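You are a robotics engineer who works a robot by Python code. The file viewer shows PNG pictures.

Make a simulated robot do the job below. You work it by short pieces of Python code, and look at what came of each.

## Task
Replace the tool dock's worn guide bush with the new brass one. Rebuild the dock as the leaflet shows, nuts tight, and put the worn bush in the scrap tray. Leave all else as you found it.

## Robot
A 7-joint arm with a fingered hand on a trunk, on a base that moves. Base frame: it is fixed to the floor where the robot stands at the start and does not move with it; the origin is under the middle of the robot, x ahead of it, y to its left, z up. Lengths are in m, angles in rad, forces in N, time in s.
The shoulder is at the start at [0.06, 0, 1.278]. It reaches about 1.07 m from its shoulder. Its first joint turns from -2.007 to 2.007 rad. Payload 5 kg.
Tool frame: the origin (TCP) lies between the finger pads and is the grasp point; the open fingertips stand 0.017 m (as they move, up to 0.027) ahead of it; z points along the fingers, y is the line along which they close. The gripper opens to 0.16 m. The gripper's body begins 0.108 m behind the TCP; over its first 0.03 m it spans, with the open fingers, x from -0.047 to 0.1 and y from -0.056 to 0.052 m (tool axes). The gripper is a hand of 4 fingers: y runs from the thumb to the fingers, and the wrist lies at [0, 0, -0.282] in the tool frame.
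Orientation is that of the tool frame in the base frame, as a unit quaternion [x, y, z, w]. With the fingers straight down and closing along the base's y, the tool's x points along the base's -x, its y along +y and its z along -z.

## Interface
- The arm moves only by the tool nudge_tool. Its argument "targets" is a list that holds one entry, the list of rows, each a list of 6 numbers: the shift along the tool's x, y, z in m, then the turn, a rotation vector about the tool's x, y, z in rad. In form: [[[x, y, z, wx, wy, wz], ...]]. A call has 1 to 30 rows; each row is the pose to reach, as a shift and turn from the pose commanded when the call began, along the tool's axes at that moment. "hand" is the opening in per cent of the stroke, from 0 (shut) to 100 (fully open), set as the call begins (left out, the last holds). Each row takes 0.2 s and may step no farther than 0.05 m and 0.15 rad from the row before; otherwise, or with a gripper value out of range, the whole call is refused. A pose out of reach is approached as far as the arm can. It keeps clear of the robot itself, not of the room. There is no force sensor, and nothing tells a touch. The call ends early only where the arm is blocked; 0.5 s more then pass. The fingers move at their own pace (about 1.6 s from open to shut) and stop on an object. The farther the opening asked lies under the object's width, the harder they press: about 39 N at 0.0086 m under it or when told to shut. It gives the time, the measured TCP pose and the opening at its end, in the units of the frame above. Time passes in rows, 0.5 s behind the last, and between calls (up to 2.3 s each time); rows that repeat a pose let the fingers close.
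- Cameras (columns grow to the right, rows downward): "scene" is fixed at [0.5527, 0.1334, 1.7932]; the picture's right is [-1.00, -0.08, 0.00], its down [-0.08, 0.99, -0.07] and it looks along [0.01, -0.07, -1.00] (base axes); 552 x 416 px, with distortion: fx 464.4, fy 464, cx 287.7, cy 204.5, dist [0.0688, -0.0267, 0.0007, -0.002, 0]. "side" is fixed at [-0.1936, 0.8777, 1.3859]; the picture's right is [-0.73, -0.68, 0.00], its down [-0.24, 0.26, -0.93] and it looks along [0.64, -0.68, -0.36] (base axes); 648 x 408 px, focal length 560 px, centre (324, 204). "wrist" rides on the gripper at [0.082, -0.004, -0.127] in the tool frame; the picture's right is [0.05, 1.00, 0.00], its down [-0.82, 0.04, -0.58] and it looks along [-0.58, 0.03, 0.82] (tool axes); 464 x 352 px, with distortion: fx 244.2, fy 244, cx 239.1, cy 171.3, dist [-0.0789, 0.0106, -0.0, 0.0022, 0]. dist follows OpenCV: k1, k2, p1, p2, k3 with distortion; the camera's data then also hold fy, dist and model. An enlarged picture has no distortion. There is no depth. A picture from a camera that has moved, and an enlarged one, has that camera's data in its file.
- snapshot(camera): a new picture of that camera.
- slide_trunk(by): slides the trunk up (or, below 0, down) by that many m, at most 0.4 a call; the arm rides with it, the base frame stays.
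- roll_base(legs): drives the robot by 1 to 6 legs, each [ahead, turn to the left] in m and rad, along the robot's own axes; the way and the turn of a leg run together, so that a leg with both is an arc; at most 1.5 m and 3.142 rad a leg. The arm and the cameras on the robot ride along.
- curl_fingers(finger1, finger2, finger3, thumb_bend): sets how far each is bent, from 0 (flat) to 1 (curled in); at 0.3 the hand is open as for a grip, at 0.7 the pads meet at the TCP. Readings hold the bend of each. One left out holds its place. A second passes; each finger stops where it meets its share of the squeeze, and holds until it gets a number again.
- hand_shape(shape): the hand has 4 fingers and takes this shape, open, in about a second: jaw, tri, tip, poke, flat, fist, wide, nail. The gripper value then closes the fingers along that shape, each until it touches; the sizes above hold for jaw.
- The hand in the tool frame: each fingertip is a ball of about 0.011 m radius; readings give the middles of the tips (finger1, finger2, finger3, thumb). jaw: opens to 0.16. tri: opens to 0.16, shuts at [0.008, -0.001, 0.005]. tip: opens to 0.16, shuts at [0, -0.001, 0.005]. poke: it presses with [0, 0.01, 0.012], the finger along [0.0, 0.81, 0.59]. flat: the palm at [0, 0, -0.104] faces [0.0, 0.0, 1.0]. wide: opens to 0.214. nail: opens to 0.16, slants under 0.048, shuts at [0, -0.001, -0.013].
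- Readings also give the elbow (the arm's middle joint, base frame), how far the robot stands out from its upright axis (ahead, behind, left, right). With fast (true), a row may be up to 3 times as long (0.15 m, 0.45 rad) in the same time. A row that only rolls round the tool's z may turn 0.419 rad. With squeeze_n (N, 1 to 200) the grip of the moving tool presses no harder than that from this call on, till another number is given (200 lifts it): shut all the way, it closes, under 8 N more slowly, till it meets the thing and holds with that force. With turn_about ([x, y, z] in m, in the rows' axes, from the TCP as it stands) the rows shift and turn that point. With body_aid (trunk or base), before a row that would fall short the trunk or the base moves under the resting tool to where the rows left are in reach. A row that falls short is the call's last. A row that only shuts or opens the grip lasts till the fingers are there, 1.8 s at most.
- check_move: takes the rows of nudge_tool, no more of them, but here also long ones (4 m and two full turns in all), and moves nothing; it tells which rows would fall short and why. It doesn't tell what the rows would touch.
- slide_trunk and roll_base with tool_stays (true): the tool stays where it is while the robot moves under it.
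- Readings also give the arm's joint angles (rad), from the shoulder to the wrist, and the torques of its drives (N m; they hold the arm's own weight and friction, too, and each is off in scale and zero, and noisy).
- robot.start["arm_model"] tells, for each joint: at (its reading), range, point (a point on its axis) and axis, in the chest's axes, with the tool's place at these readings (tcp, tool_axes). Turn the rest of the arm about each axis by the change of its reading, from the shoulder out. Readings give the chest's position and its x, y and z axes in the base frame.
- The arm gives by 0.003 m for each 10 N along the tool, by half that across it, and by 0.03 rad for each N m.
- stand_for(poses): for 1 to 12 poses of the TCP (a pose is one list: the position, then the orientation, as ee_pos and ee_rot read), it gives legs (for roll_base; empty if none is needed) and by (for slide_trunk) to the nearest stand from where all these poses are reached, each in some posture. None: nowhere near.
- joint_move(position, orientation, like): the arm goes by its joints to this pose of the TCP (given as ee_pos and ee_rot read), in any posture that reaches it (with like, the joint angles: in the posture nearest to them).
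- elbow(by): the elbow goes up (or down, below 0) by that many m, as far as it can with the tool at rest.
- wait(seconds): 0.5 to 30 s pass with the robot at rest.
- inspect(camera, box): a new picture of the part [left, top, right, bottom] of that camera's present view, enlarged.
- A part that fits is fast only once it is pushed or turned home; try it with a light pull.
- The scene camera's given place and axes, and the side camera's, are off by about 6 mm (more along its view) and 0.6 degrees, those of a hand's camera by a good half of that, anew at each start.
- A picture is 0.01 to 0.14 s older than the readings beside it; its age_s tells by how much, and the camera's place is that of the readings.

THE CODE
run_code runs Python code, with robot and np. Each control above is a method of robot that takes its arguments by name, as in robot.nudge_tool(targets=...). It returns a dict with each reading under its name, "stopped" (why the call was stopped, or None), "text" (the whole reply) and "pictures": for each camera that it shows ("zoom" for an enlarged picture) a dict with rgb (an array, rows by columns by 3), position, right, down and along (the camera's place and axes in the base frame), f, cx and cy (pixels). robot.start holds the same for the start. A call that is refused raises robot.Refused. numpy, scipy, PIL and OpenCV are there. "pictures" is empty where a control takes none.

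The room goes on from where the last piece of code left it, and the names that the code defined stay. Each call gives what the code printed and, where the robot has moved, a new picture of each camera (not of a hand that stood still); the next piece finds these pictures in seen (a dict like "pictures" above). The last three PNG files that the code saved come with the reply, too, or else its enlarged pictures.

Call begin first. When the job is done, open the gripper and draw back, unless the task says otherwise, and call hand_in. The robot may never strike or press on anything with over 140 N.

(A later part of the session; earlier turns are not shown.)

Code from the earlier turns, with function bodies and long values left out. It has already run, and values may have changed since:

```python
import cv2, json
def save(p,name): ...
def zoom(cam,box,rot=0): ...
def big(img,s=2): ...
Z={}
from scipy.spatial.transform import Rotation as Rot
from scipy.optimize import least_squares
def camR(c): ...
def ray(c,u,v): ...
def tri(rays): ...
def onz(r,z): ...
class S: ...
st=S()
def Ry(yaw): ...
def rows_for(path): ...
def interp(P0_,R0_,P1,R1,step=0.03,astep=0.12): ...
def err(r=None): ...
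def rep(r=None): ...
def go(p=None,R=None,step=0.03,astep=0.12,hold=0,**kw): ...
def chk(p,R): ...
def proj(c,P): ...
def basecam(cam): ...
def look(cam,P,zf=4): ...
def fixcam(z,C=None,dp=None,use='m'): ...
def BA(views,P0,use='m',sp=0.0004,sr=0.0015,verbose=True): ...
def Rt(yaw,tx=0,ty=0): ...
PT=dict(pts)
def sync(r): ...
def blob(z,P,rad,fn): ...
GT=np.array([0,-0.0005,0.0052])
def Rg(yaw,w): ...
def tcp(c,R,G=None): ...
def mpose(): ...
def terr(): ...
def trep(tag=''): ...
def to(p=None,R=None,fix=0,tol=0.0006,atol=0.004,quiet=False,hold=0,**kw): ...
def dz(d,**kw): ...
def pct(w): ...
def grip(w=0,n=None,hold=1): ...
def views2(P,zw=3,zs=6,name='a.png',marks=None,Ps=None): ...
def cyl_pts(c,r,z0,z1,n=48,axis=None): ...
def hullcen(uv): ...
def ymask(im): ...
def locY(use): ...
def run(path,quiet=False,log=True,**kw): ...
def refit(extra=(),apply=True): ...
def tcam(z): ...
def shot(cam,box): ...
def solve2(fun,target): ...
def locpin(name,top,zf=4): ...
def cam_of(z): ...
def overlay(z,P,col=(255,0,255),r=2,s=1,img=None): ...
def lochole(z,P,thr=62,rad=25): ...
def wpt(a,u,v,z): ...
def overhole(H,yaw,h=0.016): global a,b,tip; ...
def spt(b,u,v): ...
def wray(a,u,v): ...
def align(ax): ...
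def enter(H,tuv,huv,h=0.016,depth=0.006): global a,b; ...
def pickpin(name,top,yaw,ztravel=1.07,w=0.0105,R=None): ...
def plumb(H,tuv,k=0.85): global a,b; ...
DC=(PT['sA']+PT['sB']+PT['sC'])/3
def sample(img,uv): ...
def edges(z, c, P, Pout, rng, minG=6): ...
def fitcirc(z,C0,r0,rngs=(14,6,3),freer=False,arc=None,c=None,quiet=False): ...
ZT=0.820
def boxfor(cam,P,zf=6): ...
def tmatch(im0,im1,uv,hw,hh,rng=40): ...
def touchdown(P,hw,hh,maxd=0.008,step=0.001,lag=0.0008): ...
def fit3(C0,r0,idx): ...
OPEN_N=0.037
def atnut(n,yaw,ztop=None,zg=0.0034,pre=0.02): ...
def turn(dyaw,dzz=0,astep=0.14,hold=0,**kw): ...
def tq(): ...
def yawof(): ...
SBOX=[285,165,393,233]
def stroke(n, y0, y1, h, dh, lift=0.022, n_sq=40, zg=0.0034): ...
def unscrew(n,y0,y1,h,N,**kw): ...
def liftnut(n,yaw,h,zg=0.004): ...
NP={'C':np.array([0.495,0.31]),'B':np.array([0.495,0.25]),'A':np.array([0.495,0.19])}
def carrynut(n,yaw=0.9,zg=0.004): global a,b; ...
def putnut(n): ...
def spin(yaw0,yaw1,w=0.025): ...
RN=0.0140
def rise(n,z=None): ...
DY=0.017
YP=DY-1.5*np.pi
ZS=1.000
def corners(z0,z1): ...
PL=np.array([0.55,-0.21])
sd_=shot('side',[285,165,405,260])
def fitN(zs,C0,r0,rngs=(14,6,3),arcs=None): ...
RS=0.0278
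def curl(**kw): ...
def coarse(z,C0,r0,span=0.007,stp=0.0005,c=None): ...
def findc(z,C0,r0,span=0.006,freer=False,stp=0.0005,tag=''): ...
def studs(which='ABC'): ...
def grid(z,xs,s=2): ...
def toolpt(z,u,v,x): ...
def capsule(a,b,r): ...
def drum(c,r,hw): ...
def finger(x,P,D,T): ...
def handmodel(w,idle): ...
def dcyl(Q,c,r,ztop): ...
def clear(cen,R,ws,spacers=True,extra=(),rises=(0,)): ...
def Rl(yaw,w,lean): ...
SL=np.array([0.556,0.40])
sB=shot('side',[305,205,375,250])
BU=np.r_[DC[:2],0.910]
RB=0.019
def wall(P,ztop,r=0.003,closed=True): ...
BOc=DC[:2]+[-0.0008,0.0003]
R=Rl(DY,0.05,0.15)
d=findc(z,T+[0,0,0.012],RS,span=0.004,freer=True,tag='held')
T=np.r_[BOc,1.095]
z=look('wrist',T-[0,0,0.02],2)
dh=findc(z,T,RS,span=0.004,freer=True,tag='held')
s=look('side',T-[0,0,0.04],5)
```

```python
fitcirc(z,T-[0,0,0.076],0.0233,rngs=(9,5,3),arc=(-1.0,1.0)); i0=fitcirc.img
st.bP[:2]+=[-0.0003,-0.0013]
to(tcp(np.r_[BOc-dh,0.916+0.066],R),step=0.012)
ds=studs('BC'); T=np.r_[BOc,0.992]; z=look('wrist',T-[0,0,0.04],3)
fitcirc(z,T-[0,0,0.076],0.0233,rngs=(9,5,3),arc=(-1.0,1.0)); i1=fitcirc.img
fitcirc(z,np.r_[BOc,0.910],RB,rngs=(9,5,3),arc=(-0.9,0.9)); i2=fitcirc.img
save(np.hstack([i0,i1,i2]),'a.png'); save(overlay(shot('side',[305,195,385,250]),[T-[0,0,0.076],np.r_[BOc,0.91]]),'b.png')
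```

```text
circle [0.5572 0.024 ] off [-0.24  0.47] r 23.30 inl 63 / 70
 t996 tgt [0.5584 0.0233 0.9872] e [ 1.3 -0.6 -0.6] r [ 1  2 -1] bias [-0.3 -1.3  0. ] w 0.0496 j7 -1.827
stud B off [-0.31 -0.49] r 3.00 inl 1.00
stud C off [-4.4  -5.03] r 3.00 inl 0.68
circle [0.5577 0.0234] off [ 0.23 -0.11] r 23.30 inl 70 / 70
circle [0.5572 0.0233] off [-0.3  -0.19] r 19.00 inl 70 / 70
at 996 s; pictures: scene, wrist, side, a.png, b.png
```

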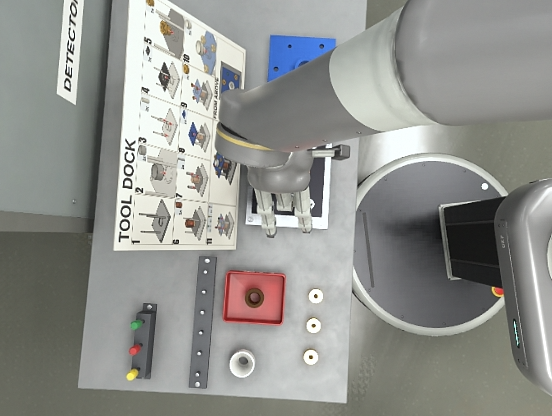

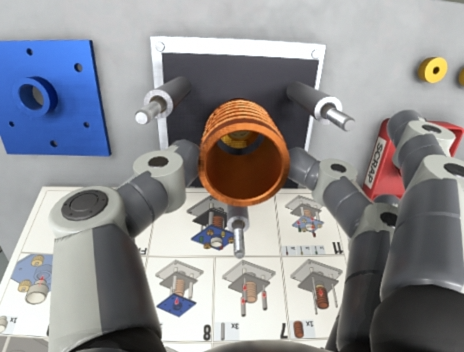

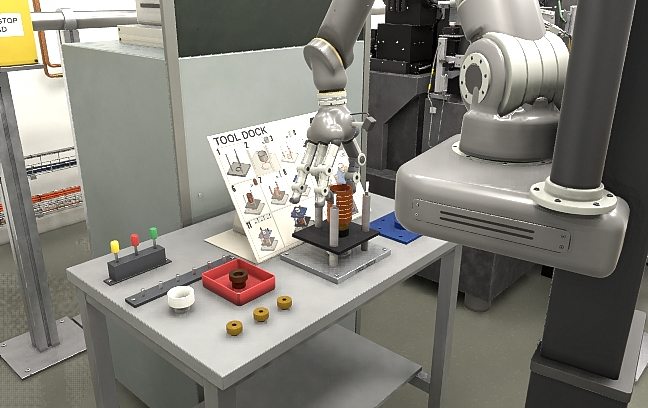

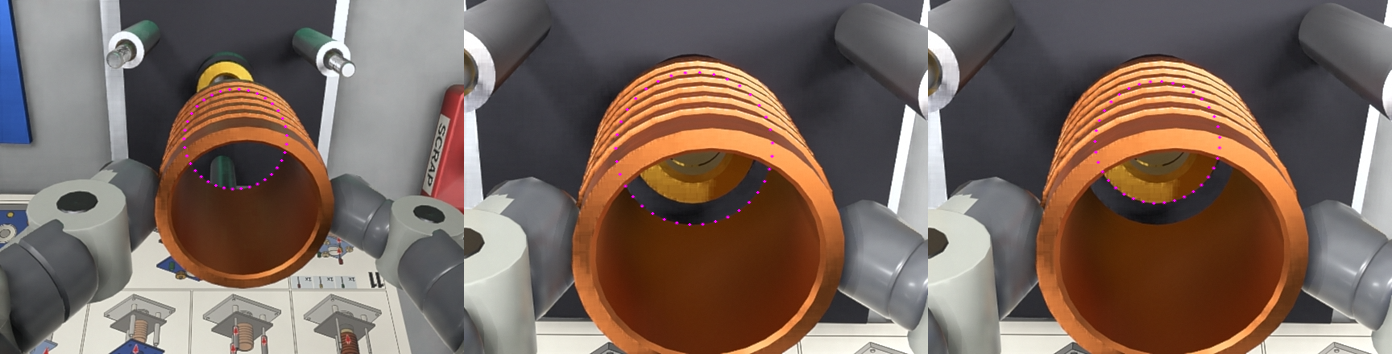

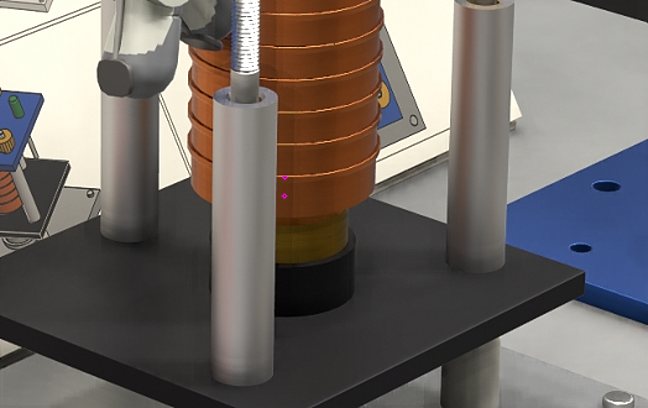

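```python
st.bP[:2]+=[-0.0003,0]
for dd in(0.016,0.006,0.006,0.005,0.002):
    dz(-dd,step=0.003); T=np.r_[BOc,st.tP[2]-0.9872+0.992]; z=look('wrist',T,2); d=findc(z,T,RS,span=0.003,freer=True,tag='held')
    if terr()[0][2]>0.002 or np.abs(d).max()>0.0015: break
s=shot('side',[285,165,405,260]); save(np.hstack([sd_['rgb'],s['rgb']]),'a.png')
```

```text
t997 tgt [0.5584 0.0233 0.9712] e [ 0.6  0.3 -1.4] r [ 1  2 -3] bias [-0.6 -1.3  0. ] w 0.0496 j7 -1.806
held off [0.04 0.05] r 27.56 inl 0.94
 t998 tgt [0.5584 0.0233 0.9652] e [0.8 0.  0.4] r [ 1  2 -3] bias [-0.6 -1.3  0. ] w 0.0496 j7 -1.799
held off [0.01 0.05] r 27.60 inl 0.94
 t999 tgt [0.5584 0.0233 0.9592] e [-0.3  1.3 -0.7] r [ 1  2 -3] bias [-0.6 -1.3  0. ] w 0.0496 j7 -1.789
held off [0.02 0.04] r 27.63 inl 0.93
 t999 tgt [0.5584 0.0233 0.9542] e [ 0.2 -0.2 -1. ] r [ 1  2 -3] bias [-0.6 -1.3  0. ] w 0.0496 j7 -1.782
held off [0.07 0.05] r 27.62 inl 0.90
 t1000 tgt [0.5584 0.0233 0.9522] e [-0.6 -0.2 -0.6] r [ 1  2 -3] bias [-0.6 -1.3  0. ] w 0.0496 j7 -1.78
held off [0.04 0.05] r 27.62 inl 0.90
at 1000 s; pictures: scene, wrist, side, a.png
```

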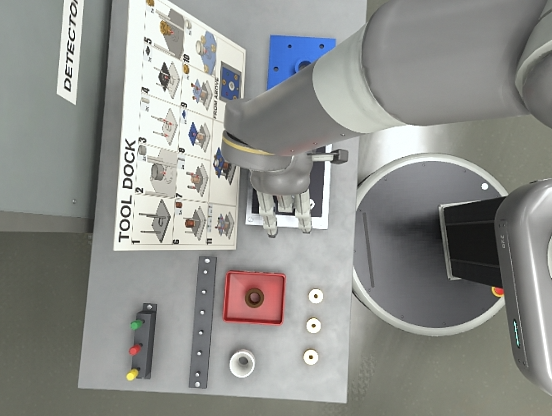

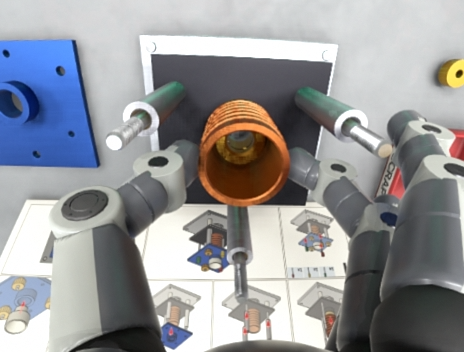

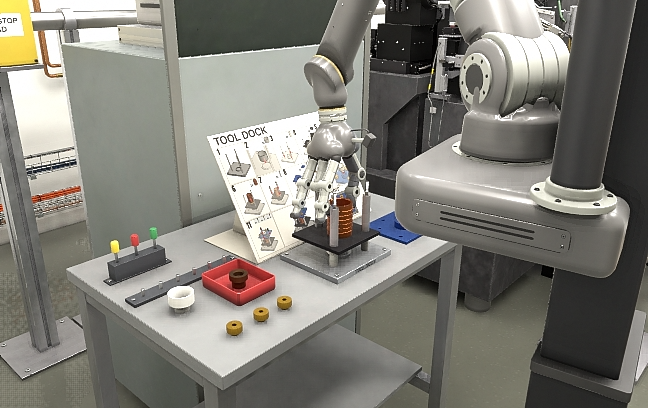

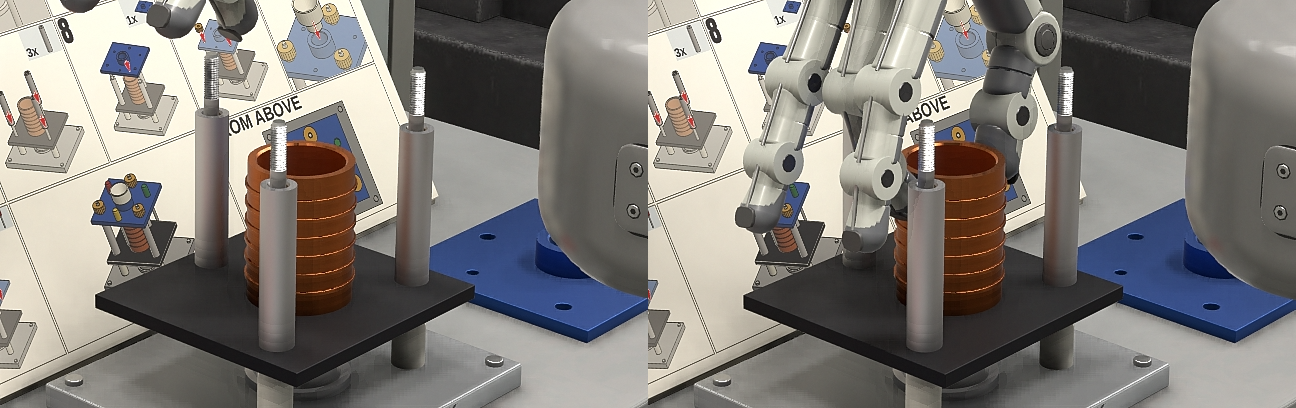

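```python
dz(-0.0015,step=0.001); grip(0.064); dz(0.025,step=0.006,quiet=True); dz(0.09,step=0.015,quiet=True)
s=shot('side',[285,165,405,260]); save(np.hstack([sd_['rgb'],s['rgb']]),'b.png')
HOLES={'A':(PT['nA'][:2]-DC[:2],0.0049),'B':(PT['nB'][:2]-DC[:2],0.0049),'C':(PT['nC'][:2]-DC[:2],0.0049),'Y':(PT['pY'][:2]-DC[:2],0.0037),'R':(PT['pR'][:2]-DC[:2],0.0037),'G':(PT['pG'][:2]-DC[:2],0.0037)}
def r2(a): return np.array([[np.cos(a),-np.sin(a)],[np.sin(a),np.cos(a)]])
def locplate(cen,yaw,ztop,which='ABCYRG',span=0.003):
    A_=[];B_=[];ims=[];ry=[]
    for n in which:
        o,r=HOLES[n]; P=np.r_[cen+r2(yaw)@o,ztop]; z=look('wrist',P,6); d0=coarse(z,P,r,span,0.0004); d=fitcirc(z,P+d0,r,rngs=(5,3),freer=True,quiet=True)+d0[:2]
        ims.append(fitcirc.img[57:297,112:352]); print(' ',n,np.round(d*1000,2),'r %.2f inl %.2f'%(fitcirc.r*1000,fitcirc.inl))
        if fitcirc.inl>0.72 and abs(fitcirc.r-r)<0.0005: A_.append(o);B_.append(P[:2]+d)
    A_,B_=np.array(A_),np.array(B_); s=least_squares(lambda x:((A_@r2(x[2]).T+x[:2])-B_).ravel()*1000,np.r_[cen,yaw],x_scale=[.001,.001,.01])
    locplate.img=np.hstack(ims); print('plate',s.x,'n',len(A_),'res',np.round(np.abs(s.fun).max(),2)); return s.x
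R=Rg(YP,0.04); st.bP[:]=0
to(np.r_[PL+[0,0.05],1.07],Rg(-0.3,0.04),hand=pct(0.052),quiet=True); spin(-0.3,YP,0.04)
to(tcp(np.r_[PL,ZT+0.024+0.03],R),R); print(st.last['joint angles'])
x=locplate(PL,0,ZT+0.008); save(locplate.img,'a.png')
cup=look('wrist',np.r_[DC[:2],0.845],4); save(cup,'c.png')
```

```text
t1000 tgt [0.5584 0.0233 0.9507] e [-1.1 -0.3  0.5] r [ 1  2 -3] bias [-0.6 -1.3  0. ] w 0.0497 j7 -1.778
grip t1002 tgt [0.5584 0.0233 0.9507] e [-0.7  0.  -1.7] r [ 1  2 -3] bias [-0.6 -1.3  0. ] w 0.0637 j7 -1.778
  tips [-0.0008, 0.042, 0.0062] [0.0, -0.0438, 0.0043]
 t1016 tgt [ 0.5497 -0.21    0.8792] e [ 0.6  0.6 -2.1] r [2 1 3] bias [0. 0. 0.] w 0.0508 j7 1.607
[0.408, 0.998, -0.59, 1.798, 0.646, 0.752, 1.607]
  A [ 0.24 -3.4 ] r 5.12 inl 0.99
  B [-1.03 -3.48] r 5.14 inl 0.83
  C [-0.48 -2.76] r 5.06 inl 1.00
  Y [-1.24 -2.71] r 3.96 inl 1.00
  R [ 0.2  -3.19] r 3.74 inl 0.68
  G [-0.44 -3.77] r 3.77 inl 0.43
plate [ 0.5494 -0.2131 -0.005 ] n 4 res 0.86
at 1016 s; pictures: scene, wrist, side, b.png, a.png, c.png
```

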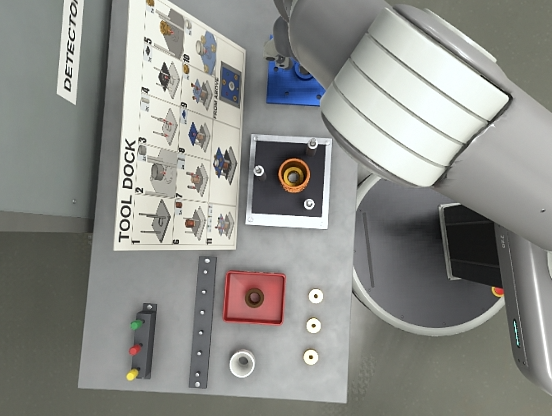

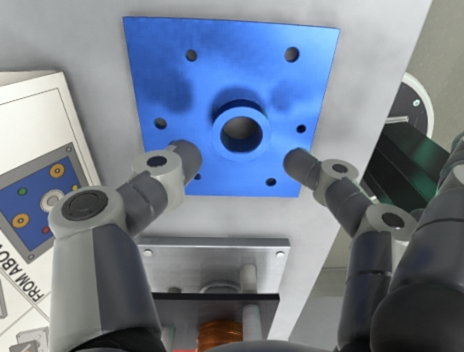

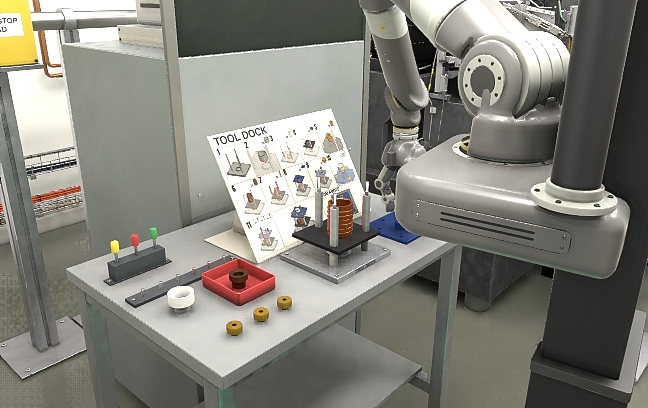

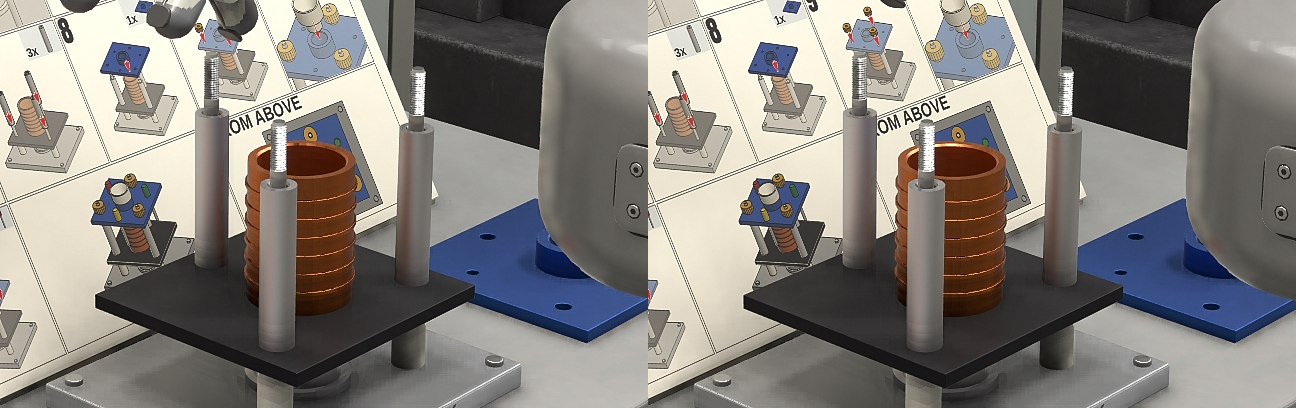

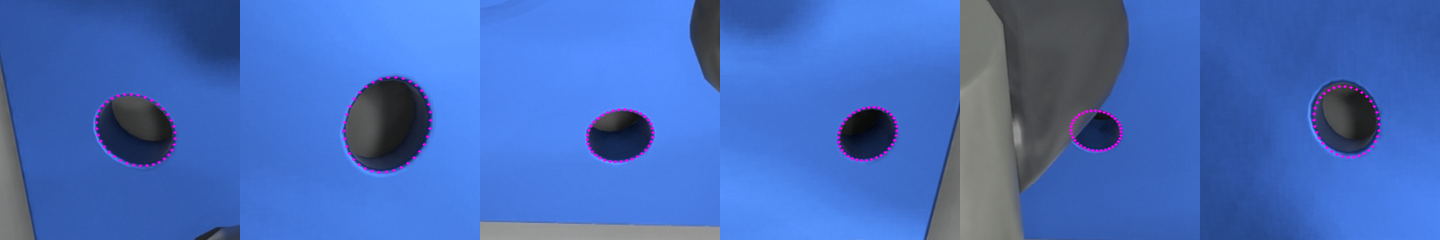

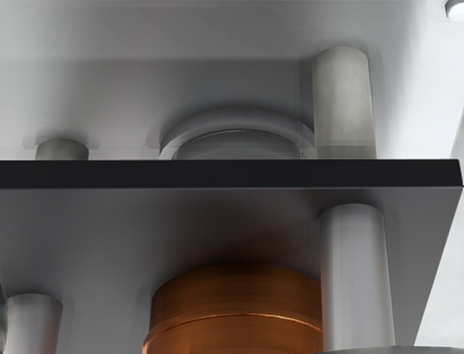

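```python
for k in'ABC': HOLES[k]=(HOLES[k][0],0.005)
for k in'YRG': HOLES[k]=(HOLES[k][0],0.0039)
def locplate(cen,yaw,ztop,which='ABCYG',span=0.004,tilt=False):
    A_=[];rays=[];ims=[]
    for n in which:
        o,r=HOLES[n]; P=np.r_[cen+r2(yaw)@o,ztop]; z=look('wrist',P,6); d0=coarse(z,P,r,span,0.0004); d=fitcirc(z,P+d0,r,rngs=(5,3),freer=True,quiet=True)+d0[:2]
        ims.append(fitcirc.img[57:297,112:352]); ok=fitcirc.inl>0.72 and abs(fitcirc.r-r)<0.0005
        print(' ',n,np.round(d*1000,2),'r %.2f inl %.2f'%(fitcirc.r*1000,fitcirc.inl),ok)
        if ok: A_.append(np.r_[o,0]); oo=cam_of(z)['position']; v=P+np.r_[d,0]-oo; rays.append((oo,v/np.linalg.norm(v)))
    def f(x):
        W=Rot.from_rotvec([x[4],x[5],0]).apply(Rot.from_euler('z',x[3]).apply(A_))+x[:3]
        return np.r_[np.concatenate([np.cross(w-o,d) for w,(o,d) in zip(W,rays)])*1000,x[4:]*(3 if tilt else 1e3)]
    s=least_squares(f,np.r_[cen,ztop,yaw,0,0],x_scale=[.001,.001,.001,.01,.01,.01])
    locplate.img=np.hstack(ims); print('plate',s.x,'n',len(A_),'res',np.round(np.abs(s.fun).max(),2)); return s.x
x=locplate(PL+[0,-0.002],0,ZT+0.008)
st.bP+=x[:3]-np.r_[PL,ZT+0.008]; R=Rg(YP+x[3],0.04); print(st.bP)
assert np.abs(st.bP).max()<0.005
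to(tcp(np.r_[PL,ZT+0.008+0.025],R),R,step=0.008,quiet=True); to(tcp(np.r_[PL,ZT+0.008+0.0133],R),step=0.003)
x=locplate(PL,x[3],ZT+0.008); save(locplate.img,'a.png')
```

```text
A [ 0.27 -1.39] r 5.13 inl 1.00 True
  B [-1.09 -1.52] r 5.17 inl 1.00 True
  C [-0.48 -0.75] r 5.07 inl 1.00 True
  Y [-1.27 -0.71] r 3.96 inl 0.97 True
  G [-0.33 -2.23] r 3.96 inl 1.00 True
plate [ 0.5496 -0.2141  0.83   -0.0059 -0.     -0.    ] n 5 res 0.27
[-0.0004 -0.0041  0.002 ]
 t1018 tgt [ 0.5497 -0.21    0.8465] e [ 0.3 -1.9  3.1] r [2 1 0] bias [-0.4 -4.1  2. ] w 0.0509 j7 1.599
  A [-1.3  0.5] r 4.91 inl 0.61 False
  B [-0.4  0.5] r 5.06 inl 1.00 True
  C [-0.77 -0.76] r 4.94 inl 1.00 True
  Y [-0.86  0.05] r 3.76 inl 0.54 False
  G [-1.21  0.16] r 3.87 inl 1.00 True
plate [ 0.549  -0.2093  0.8265 -0.0045  0.      0.    ] n 3 res 0.19
at 1018 s; pictures: scene, wrist, side, a.png
```

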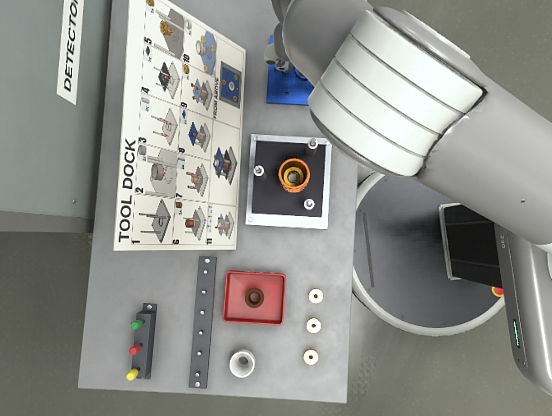

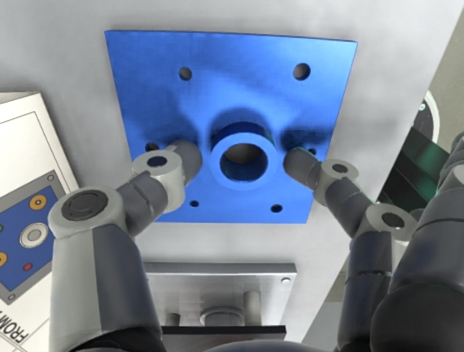

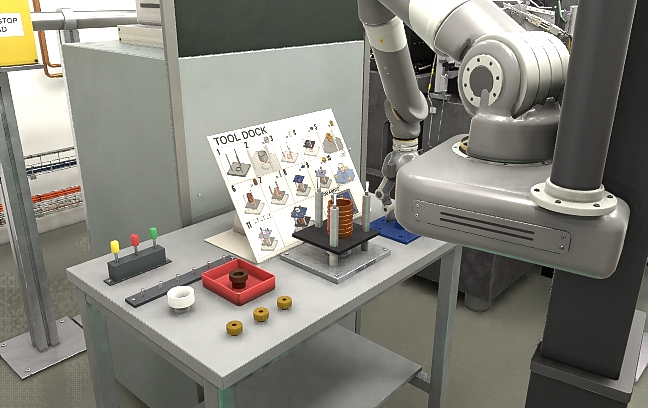

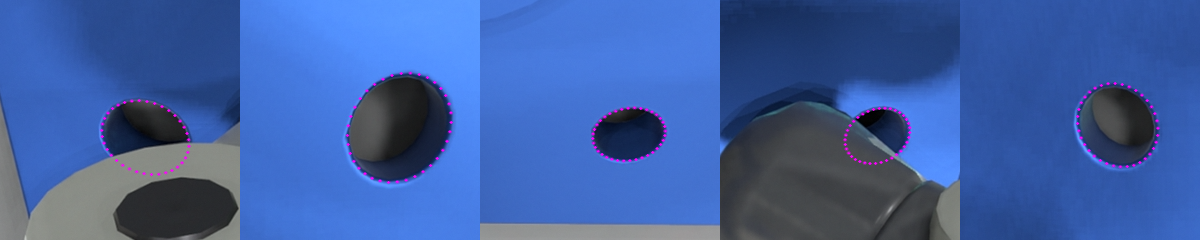

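```python
st.bP+=[-0.001,0.0005,-0.002]; to(step=0.001)
x=locplate(PL,-0.005,ZT+0.008,'BCG')
grip(0,40,hold=3); dz(0.008,step=0.002); r=robot.wait(seconds=2); print(r['width'],r['fingertips'])
x=locplate(PL,-0.005,ZT+0.008+0.008,tilt=True); save(locplate.img,'a.png')
```

```text
t1019 tgt [ 0.5497 -0.21    0.8465] e [ 0.7 -3.8  1.2] r [-3 -4  0] bias [-1.4 -3.6  0. ] w 0.0524 j7 1.595
  B [0.57 0.32] r 5.08 inl 1.00 True
  C [-0.01 -0.44] r 4.97 inl 1.00 True
  G [-0.07  0.07] r 3.88 inl 1.00 True
plate [ 0.55   -0.2096  0.8271 -0.0024  0.      0.    ] n 3 res 0.21
grip t1021 tgt [ 0.5497 -0.21    0.8465] e [ 1.  -2.9  0.9] r [-1 -2  0] bias [-1.4 -3.6  0. ] w 0.0391 j7 1.593
  tips [0.0003, 0.029, 0.0057] [-0.0006, -0.031, 0.0029]
 t1022 tgt [ 0.5497 -0.21    0.8545] e [-0.3 -1.5 -2.1] r [2 1 0] bias [-1.4 -3.6  0. ] w 0.0389 j7 1.6
0.0389 [[0.0295, 0.0943, 0.0037], [0.0003, 0.029, 0.0057], [-0.0314, 0.0946, 0.0055], [-0.0006, -0.031, 0.0029]]
  A [-0.38  0.67] r 4.88 inl 0.80 True
  B [-0.2   0.35] r 5.10 inl 1.00 True
  C [-0.68  0.01] r 4.98 inl 0.99 True
  Y [-0.75  0.39] r 3.86 inl 1.00 True
  G [-0.21  0.36] r 3.73 inl 0.99 True
plate [ 0.5496 -0.2097  0.8362 -0.0004 -0.0055  0.003 ] n 5 res 0.17
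at 1024 s; pictures: scene, wrist, side, a.png
```

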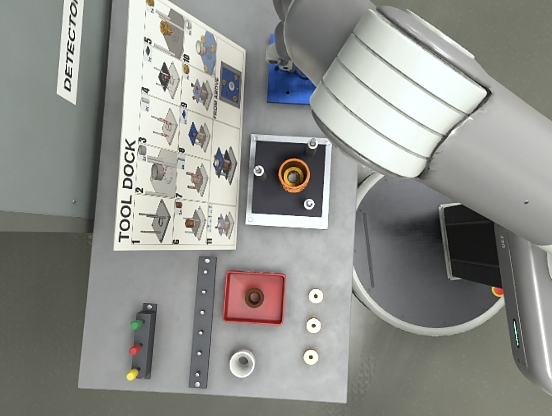

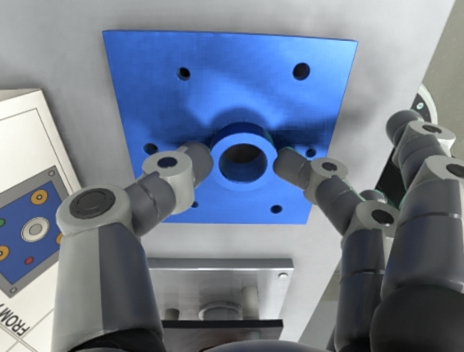

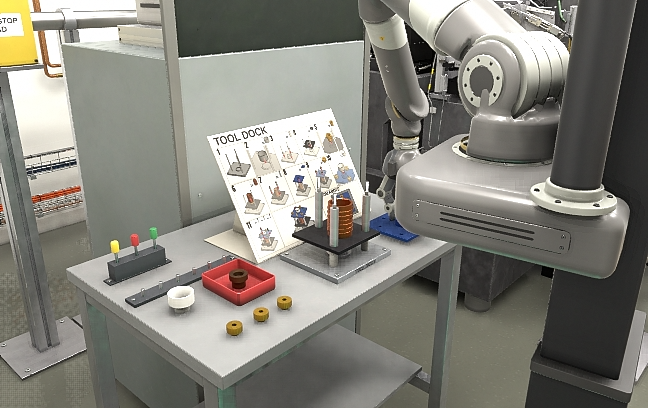

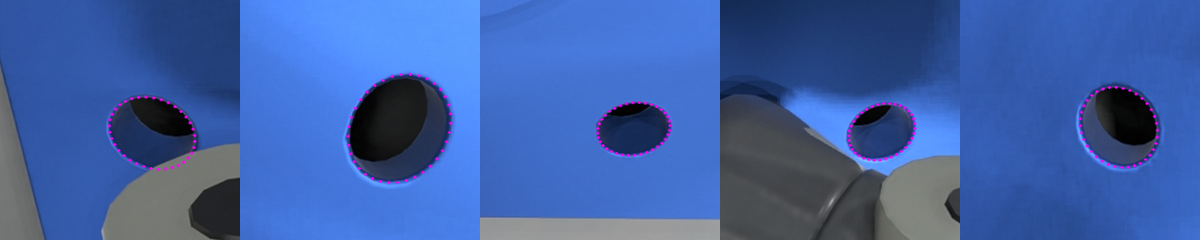

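```python
dp=x[:2]-PL; HP=0.0131
dz(0.21,step=0.015,quiet=True); st.bP[:]=[-0.001,-0.001,0.0012]
to(tcp(np.r_[DC[:2]-dp,1.06],R),step=0.015); print(st.last['joint angles'])
to(tcp(np.r_[DC[:2]-dp,ZS+0.008+0.008+HP],R),step=0.006)
def platecheck():
    zt=(st.tP+st.tR.apply(GT))[2]-HP; ims=[]
    for n in 'C':
        P=np.r_[PT['n'+n][:2],zt]; z=look('scene',P,6); d=findc(z,P,0.005,span=0.004,tag='scene hole '+n); ims.append(fitcirc.img)
    P=np.r_[DC[:2]+HOLES['R'][0],zt]; z=look('scene',P,6); d=findc(z,P,0.0039,span=0.004,tag='scene hole R')
    P=np.r_[PT['nB'][:2],zt]; z=look('wrist',P,6); ims.append(overlay(z,[P,np.r_[P[:2],ZS]]))
    s=shot('side',[285,160,393,228]); ims.append(overlay(s,[np.r_[PT['n'+n][:2],zt] for n in'ABC']))
    save(np.hstack([cv2.resize(ims[0][100:316,168:384],(408,408),interpolation=cv2.INTER_CUBIC),cv2.resize(ims[1][60:294,115:349],(408,408),interpolation=cv2.INTER_CUBIC),ims[2]]),'a.png')
platecheck()
```

```text
t1031 tgt [0.5584 0.0229 1.0652] e [-0.3  0.5 -0.2] r [-1  1  0] bias [-1.  -1.   1.2] w 0.0389 j7 2.166
[-0.356, 0.485, -0.915, 2.159, 0.29, 0.911, 2.166]
 t1032 tgt [0.5584 0.0229 1.0343] e [-0.3  1.1 -0.6] r [-1 -2 -3] bias [-1.  -1.   1.2] w 0.0389 j7 2.119
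scene hole C off [0.08 0.58] r 5.00 inl 0.53
scene hole R off [0.22 0.56] r 3.90 inl 1.00
at 1032 s; pictures: scene, wrist, side, a.png
```

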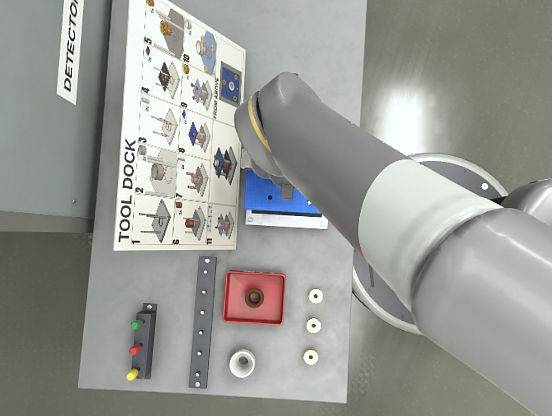

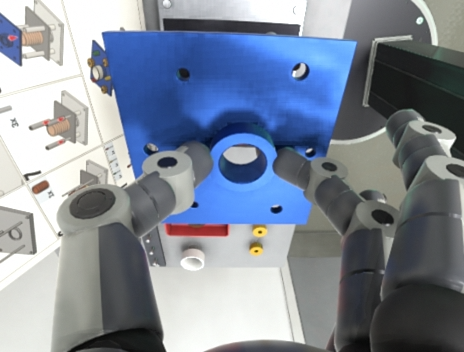

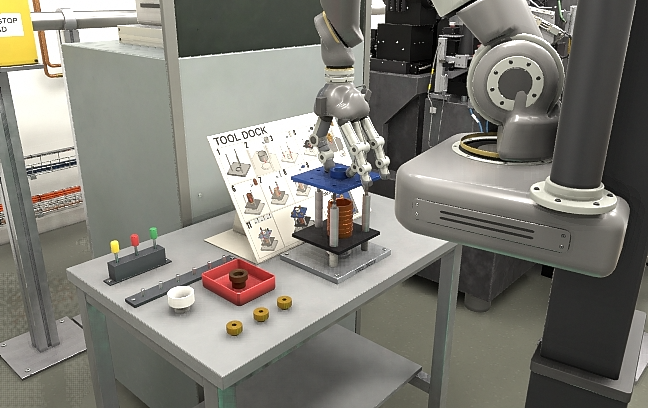

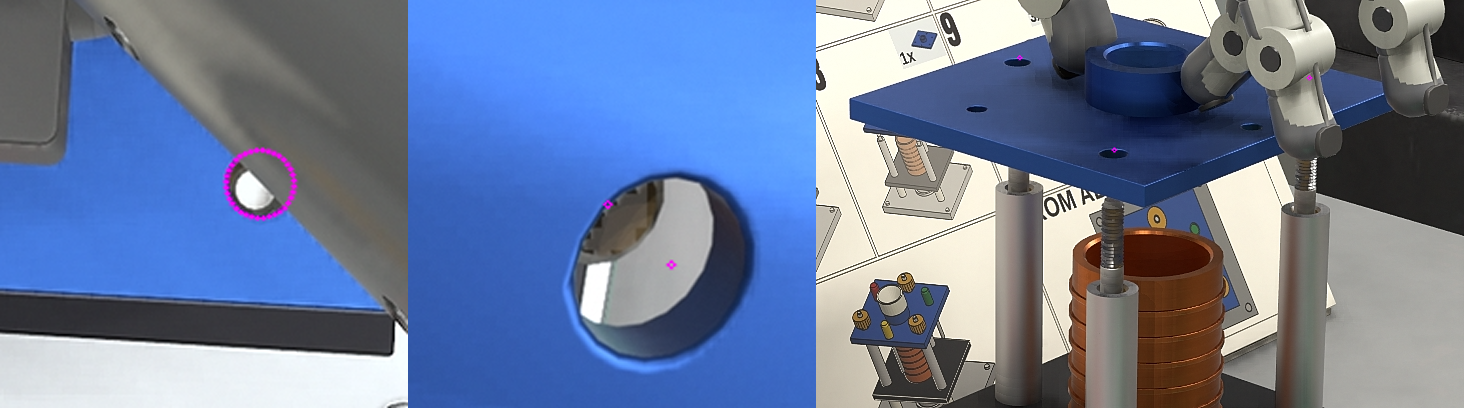

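```python
st.bP[1]-=0.0003
for dd in(0.005,0.004,0.004,0.008,0.008,0.007):
    dz(-dd,step=0.002); zt=(st.tP+st.tR.apply(GT))[2]-HP
    P=np.r_[PT['nB'][:2],zt]; z=look('wrist',P,6); d=findc(z,P,0.005,span=0.002,tag='hole B')
    if terr()[0][2]>0.003: break
s=shot('side',SBOX); save(np.hstack([Z['side0']['rgb'],s['rgb']]),'a.png'); print(corners(Z['side0'],s))
```

```text
t1033 tgt [0.5584 0.0229 1.0293] e [ 0.  -0.  -0.1] r [-1 -2 -3] bias [-1.  -1.3  1.2] w 0.0389 j7 2.114
hole B off [0.48 0.34] r 5.00 inl 0.98
 t1034 tgt [0.5584 0.0229 1.0253] e [-0.2  0.3 -0.2] r [-1 -2 -3] bias [-1.  -1.3  1.2] w 0.0389 j7 2.107
hole B off [0.45 0.34] r 5.00 inl 0.97
 t1035 tgt [0.5584 0.0229 1.0213] e [-0.3  0.6 -0.5] r [-3 -4  0] bias [-1.  -1.3  1.2] w 0.0388 j7 2.1
hole B off [0.5  0.29] r 5.00 inl 0.98
 t1036 tgt [0.5584 0.0229 1.0133] e [ 0.2 -0.  -0.3] r [-1 -2  0] bias [-1.  -1.3  1.2] w 0.0389 j7 2.091
hole B off [0.49 0.31] r 5.00 inl 1.00
 t1037 tgt [0.5584 0.0229 1.0053] e [-0.6  0.1  1. ] r [-1 -2  0] bias [-1.  -1.3  1.2] w 0.0389 j7 2.079
hole B off [0.52 0.22] r 5.00 inl 0.74
 t1038 tgt [0.5584 0.0229 0.9983] e [-0.2  0.1  1.3] r [ 0 -4  0] bias [-1.  -1.3  1.2] w 0.0389 j7 2.07
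hole B off [0.53 0.28] r 5.00 inl 0.84
[(array([-0.36, -4.95]), 0.94), (array([ 0.59, -5.59]), 0.67)]
at 1038 s; pictures: scene, wrist, side, a.png
```

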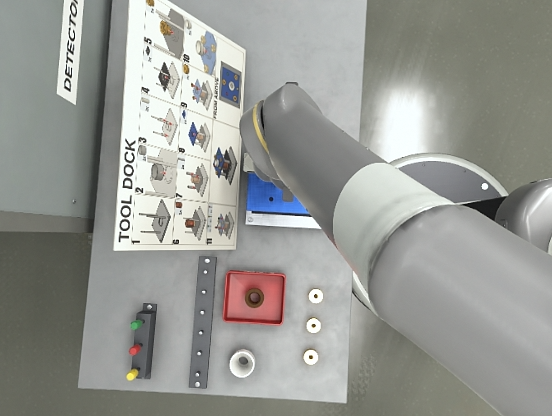

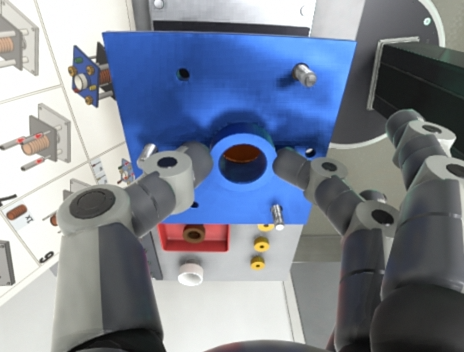

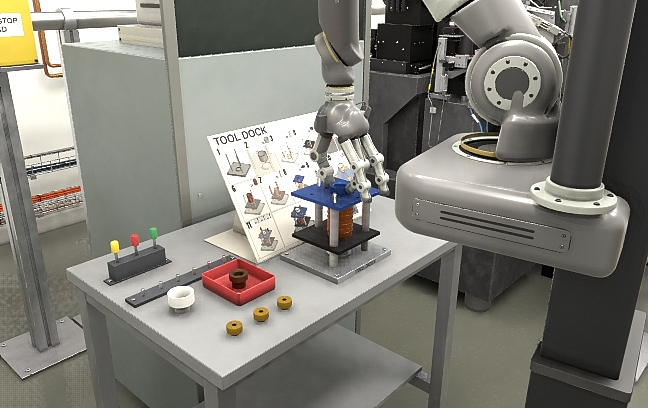

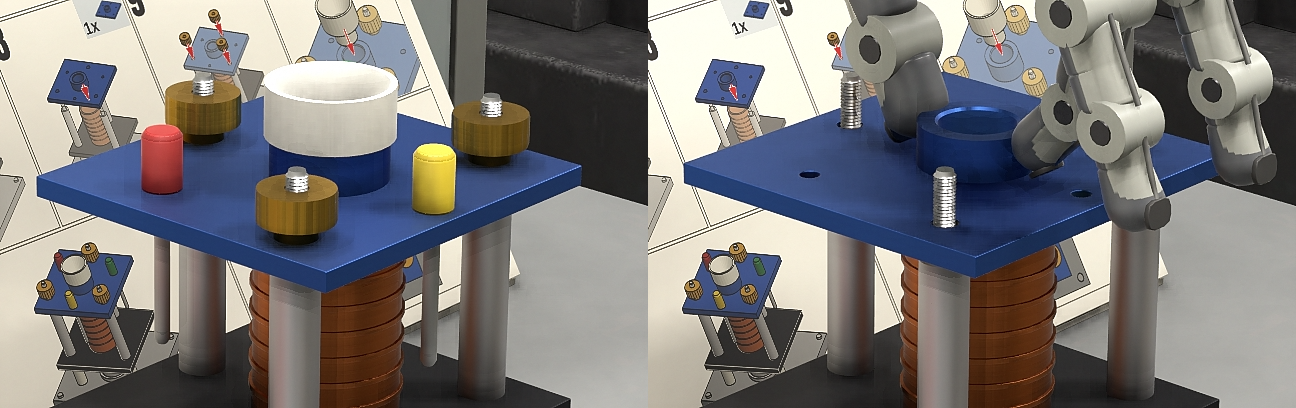

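```python
dz(-0.0065,step=0.0015); print(corners(Z['side0'],shot('side',SBOX)))
grip(0.047); dz(0.02,step=0.005,quiet=True); dz(0.05,quiet=True)
s=shot('side',SBOX); save(np.hstack([Z['side0']['rgb'],s['rgb']]),'a.png'); print(corners(Z['side0'],s))
spin(YP,-0.5,0.04); print(st.last['joint angles'],st.last['elbow'])
```

```text
t1039 tgt [0.5584 0.0229 0.9918] e [ 0.4 -0.7  1.3] r [ 0 -6 -3] bias [-1.  -1.3  1.2] w 0.0389 j7 2.061
[(array([0.04, 0.1 ]), 0.97), (array([0.74, 0.09]), 0.68)]
grip t1040 tgt [0.5584 0.0229 0.9918] e [ 0.7 -0.9  0.9] r [ 0 -6  0] bias [-1.  -1.3  1.2] w 0.0453 j7 2.059
  tips [-0.0001, 0.0322, 0.006] [0.0003, -0.0333, 0.0032]
[(array([0.04, 0.07]), 0.98), (array([ 0.58, -0.01]), 0.95)]
[0.522, 0.305, 0.065, 2.199, -0.164, 0.726, -1.564] [0.2935, 0.0852, 1.6356]
at 1049 s; pictures: scene, wrist, side, a.png
```

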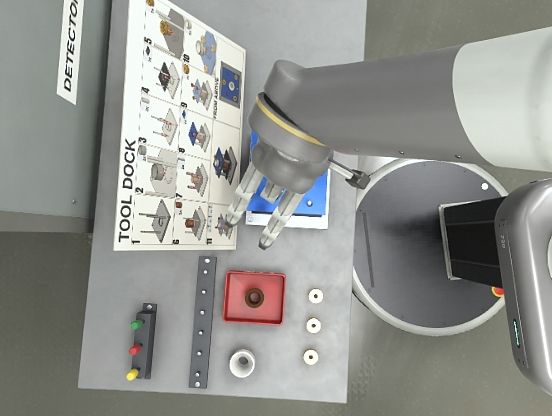

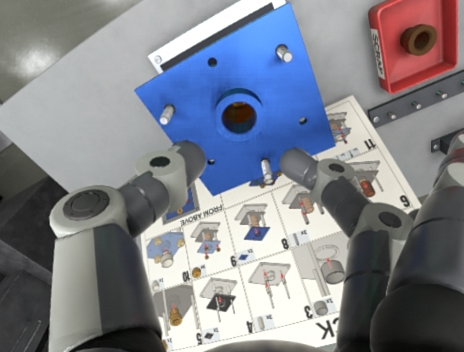

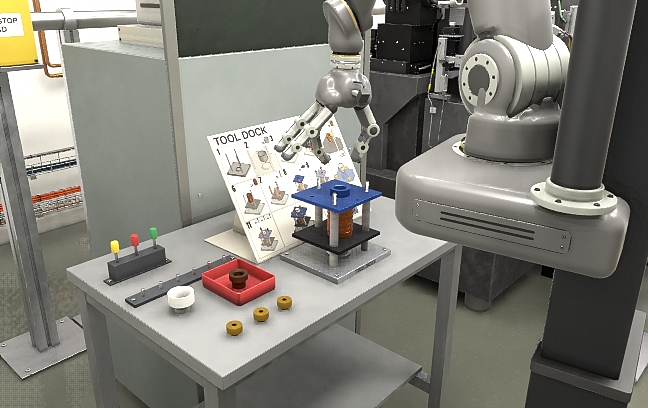

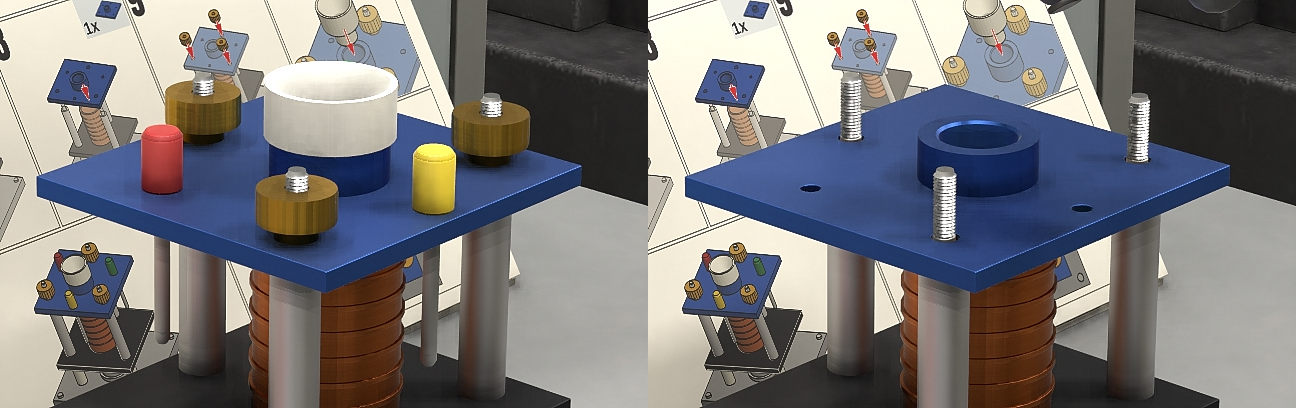

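```python
def picknut(n,yaw=0.9,zg=0.004):
    R=Rg(yaw,0.025); T=np.r_[NP[n]+[0,0.0009],ZT+0.018]; st.bP[:]=0
    to(tcp(np.r_[NP[n]+[0.02,0],1.05],R),R,quiet=True,hand=pct(OPEN_N)); to(tcp(T+[0,0,0.05],R),quiet=True); to(tcp(T+[0,0,0.018],R),step=0.012,quiet=True)
    z=look('wrist',T,4); d=findc(z,T,RN,span=0.005,freer=True,tag='nut'); assert fitcirc.inl>0.7; st.bP[:2]+=d
    to(tcp(T-[0,0,zg],R),step=0.006,quiet=True); z=look('wrist',T,4); d=findc(z,T,RN,span=0.002,freer=True,tag='nut')
    if fitcirc.inl>0.7 and np.abs(d).max()>0.0004: st.bP[:2]+=d; to(quiet=True)
    grip(0.024,8,hold=3); dz(0.012,step=0.004,quiet=True)
    z=look('wrist',T+[0,0,0.012],4); d=findc(z,T+[0,0,0.012],RN,span=0.003,freer=True,tag='held'); assert fitcirc.inl>0.55
    dz(0.04,quiet=True); to(tcp(np.r_[NP[n]+[0.02,0],1.07],R),quiet=True)
def overstud(n,yaw,zg=0.004):
    global dh
    S_=np.r_[PT['n'+n][:2],ZS]; st.bP[:]=0; R0=Rg(max(yaw,-0.5),0.025); R=Rg(yaw,0.025)
    to(tcp(S_+[0,0,0.075],R0),R0,quiet=True); to(tcp(S_+[0,0,0.075],R),R,quiet=True); to(tcp(S_+[0,0,0.032+0.018-zg],R),step=0.008,quiet=True)
    T=S_+[0,0,0.05]; z=look('wrist',T,4); dh=findc(z,T,RN,span=0.003,freer=True,tag='held'); i0=fitcirc.img
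    z=look('wrist',S_,6); ds=findc(z,S_,0.003,span=0.003,stp=0.0003,tag='stud'); i1=fitcirc.img; ok=fitcirc.inl>0.75
    assert ok
    st.bP[:2]+=ds; to(tcp(np.r_[S_[:2]-dh,ZS+0.004+0.018-zg],R),step=0.006)
    s=look('side',S_+[0,0,0.005],6); save(np.hstack([i0,i1,overlay(s,[S_,S_+[0,0,0.004],S_+[0,0,0.022]])[27:381,92:556]]),'a.png')
picknut('A'); overstud('A',0.25)
```

```text
nut off [0.41 0.15] r 14.10 inl 1.00
nut off [-0.7  -1.15] r 13.87 inl 0.99
grip t1059 tgt [0.4948 0.3711 0.8392] e [ 1.5  0.3 -0.9] r [ 0 -2 -1] bias [-0.3 -1.   0. ] w 0.0275 j7 -1.503
  tips [0.0002, 0.02, 0.0046] [-0.0008, -0.0248, 0.0026]
held off [ 0.42 -0.49] r 13.99 inl 0.67
held off [-1.26 -0.3 ] r 13.83 inl 0.78
stud off [0.13 0.05] r 3.00 inl 0.82
 t1069 tgt [0.6212 0.0247 1.0232] e [ 1.1  1.3 -1.2] r [-5 -2  5] bias [0.1 0.  0. ] w 0.0224 j7 -2.159
at 1069 s; pictures: scene, wrist, side, a.png
```

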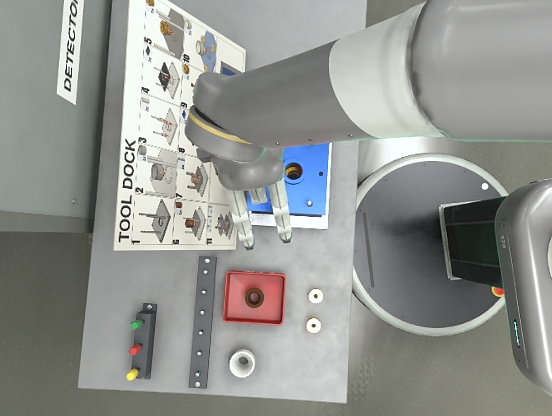

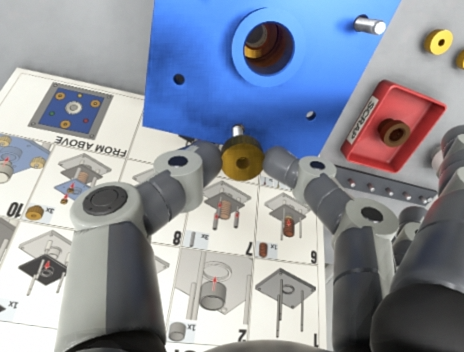

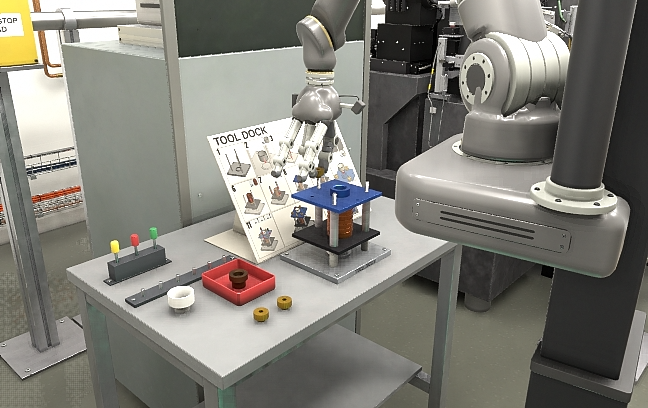

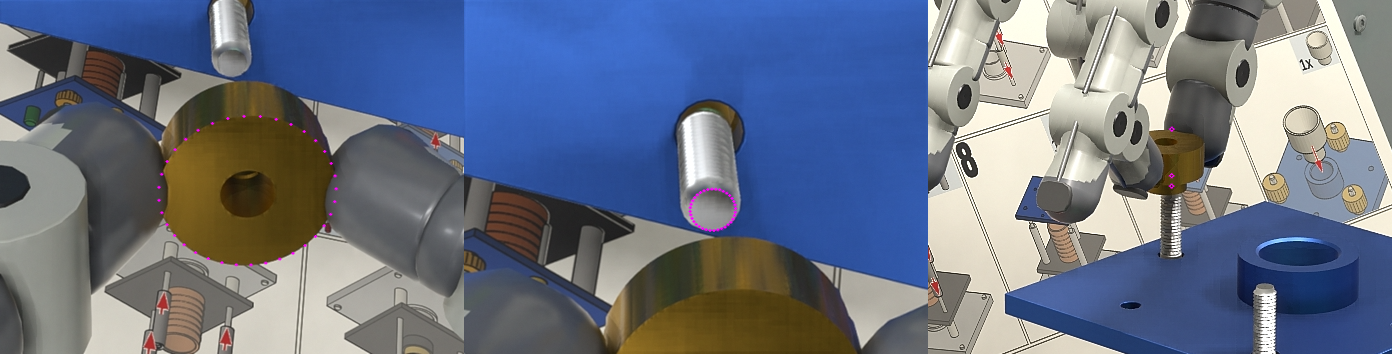

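```python
dz(0.008,step=0.004)
def heldnut(name='a.png'):
    c=st.tP+st.tR.apply(GT); T=c+[0,0,0.003]
    z=look('wrist',T,4); d=findc(z,T,RN,span=0.003,freer=True,tag='held'); i0=fitcirc.img; o=cam_of(z)['position']; q=T+np.r_[d,0]
    Tz=o+(q-o)*RN/fitcirc.r; print('by size: top minus grip centre',np.round((Tz-c)*1000,2))
    s=look('side',T-[0,0,0.012],6); im=overlay(s,[Tz,Tz-[0,0,0.018],np.r_[c[:2],ZS]],s=2,r=3)[150:658,400:900]
    save(np.hstack([cv2.resize(i0,(666,508)),im]),name); return Tz-c
hn=heldnut()
```

```text
t1069 tgt [0.6212 0.0247 1.0312] e [ 1.6  0.7 -1.4] r [-5 -2  5] bias [0.1 0.  0. ] w 0.0224 j7 -2.169
held off [-0.69 -0.05] r 13.95 inl 0.76
by size: top minus grip centre [-0.4   0.07  2.53]
at 1069 s; pictures: scene, wrist, side, a.png
```

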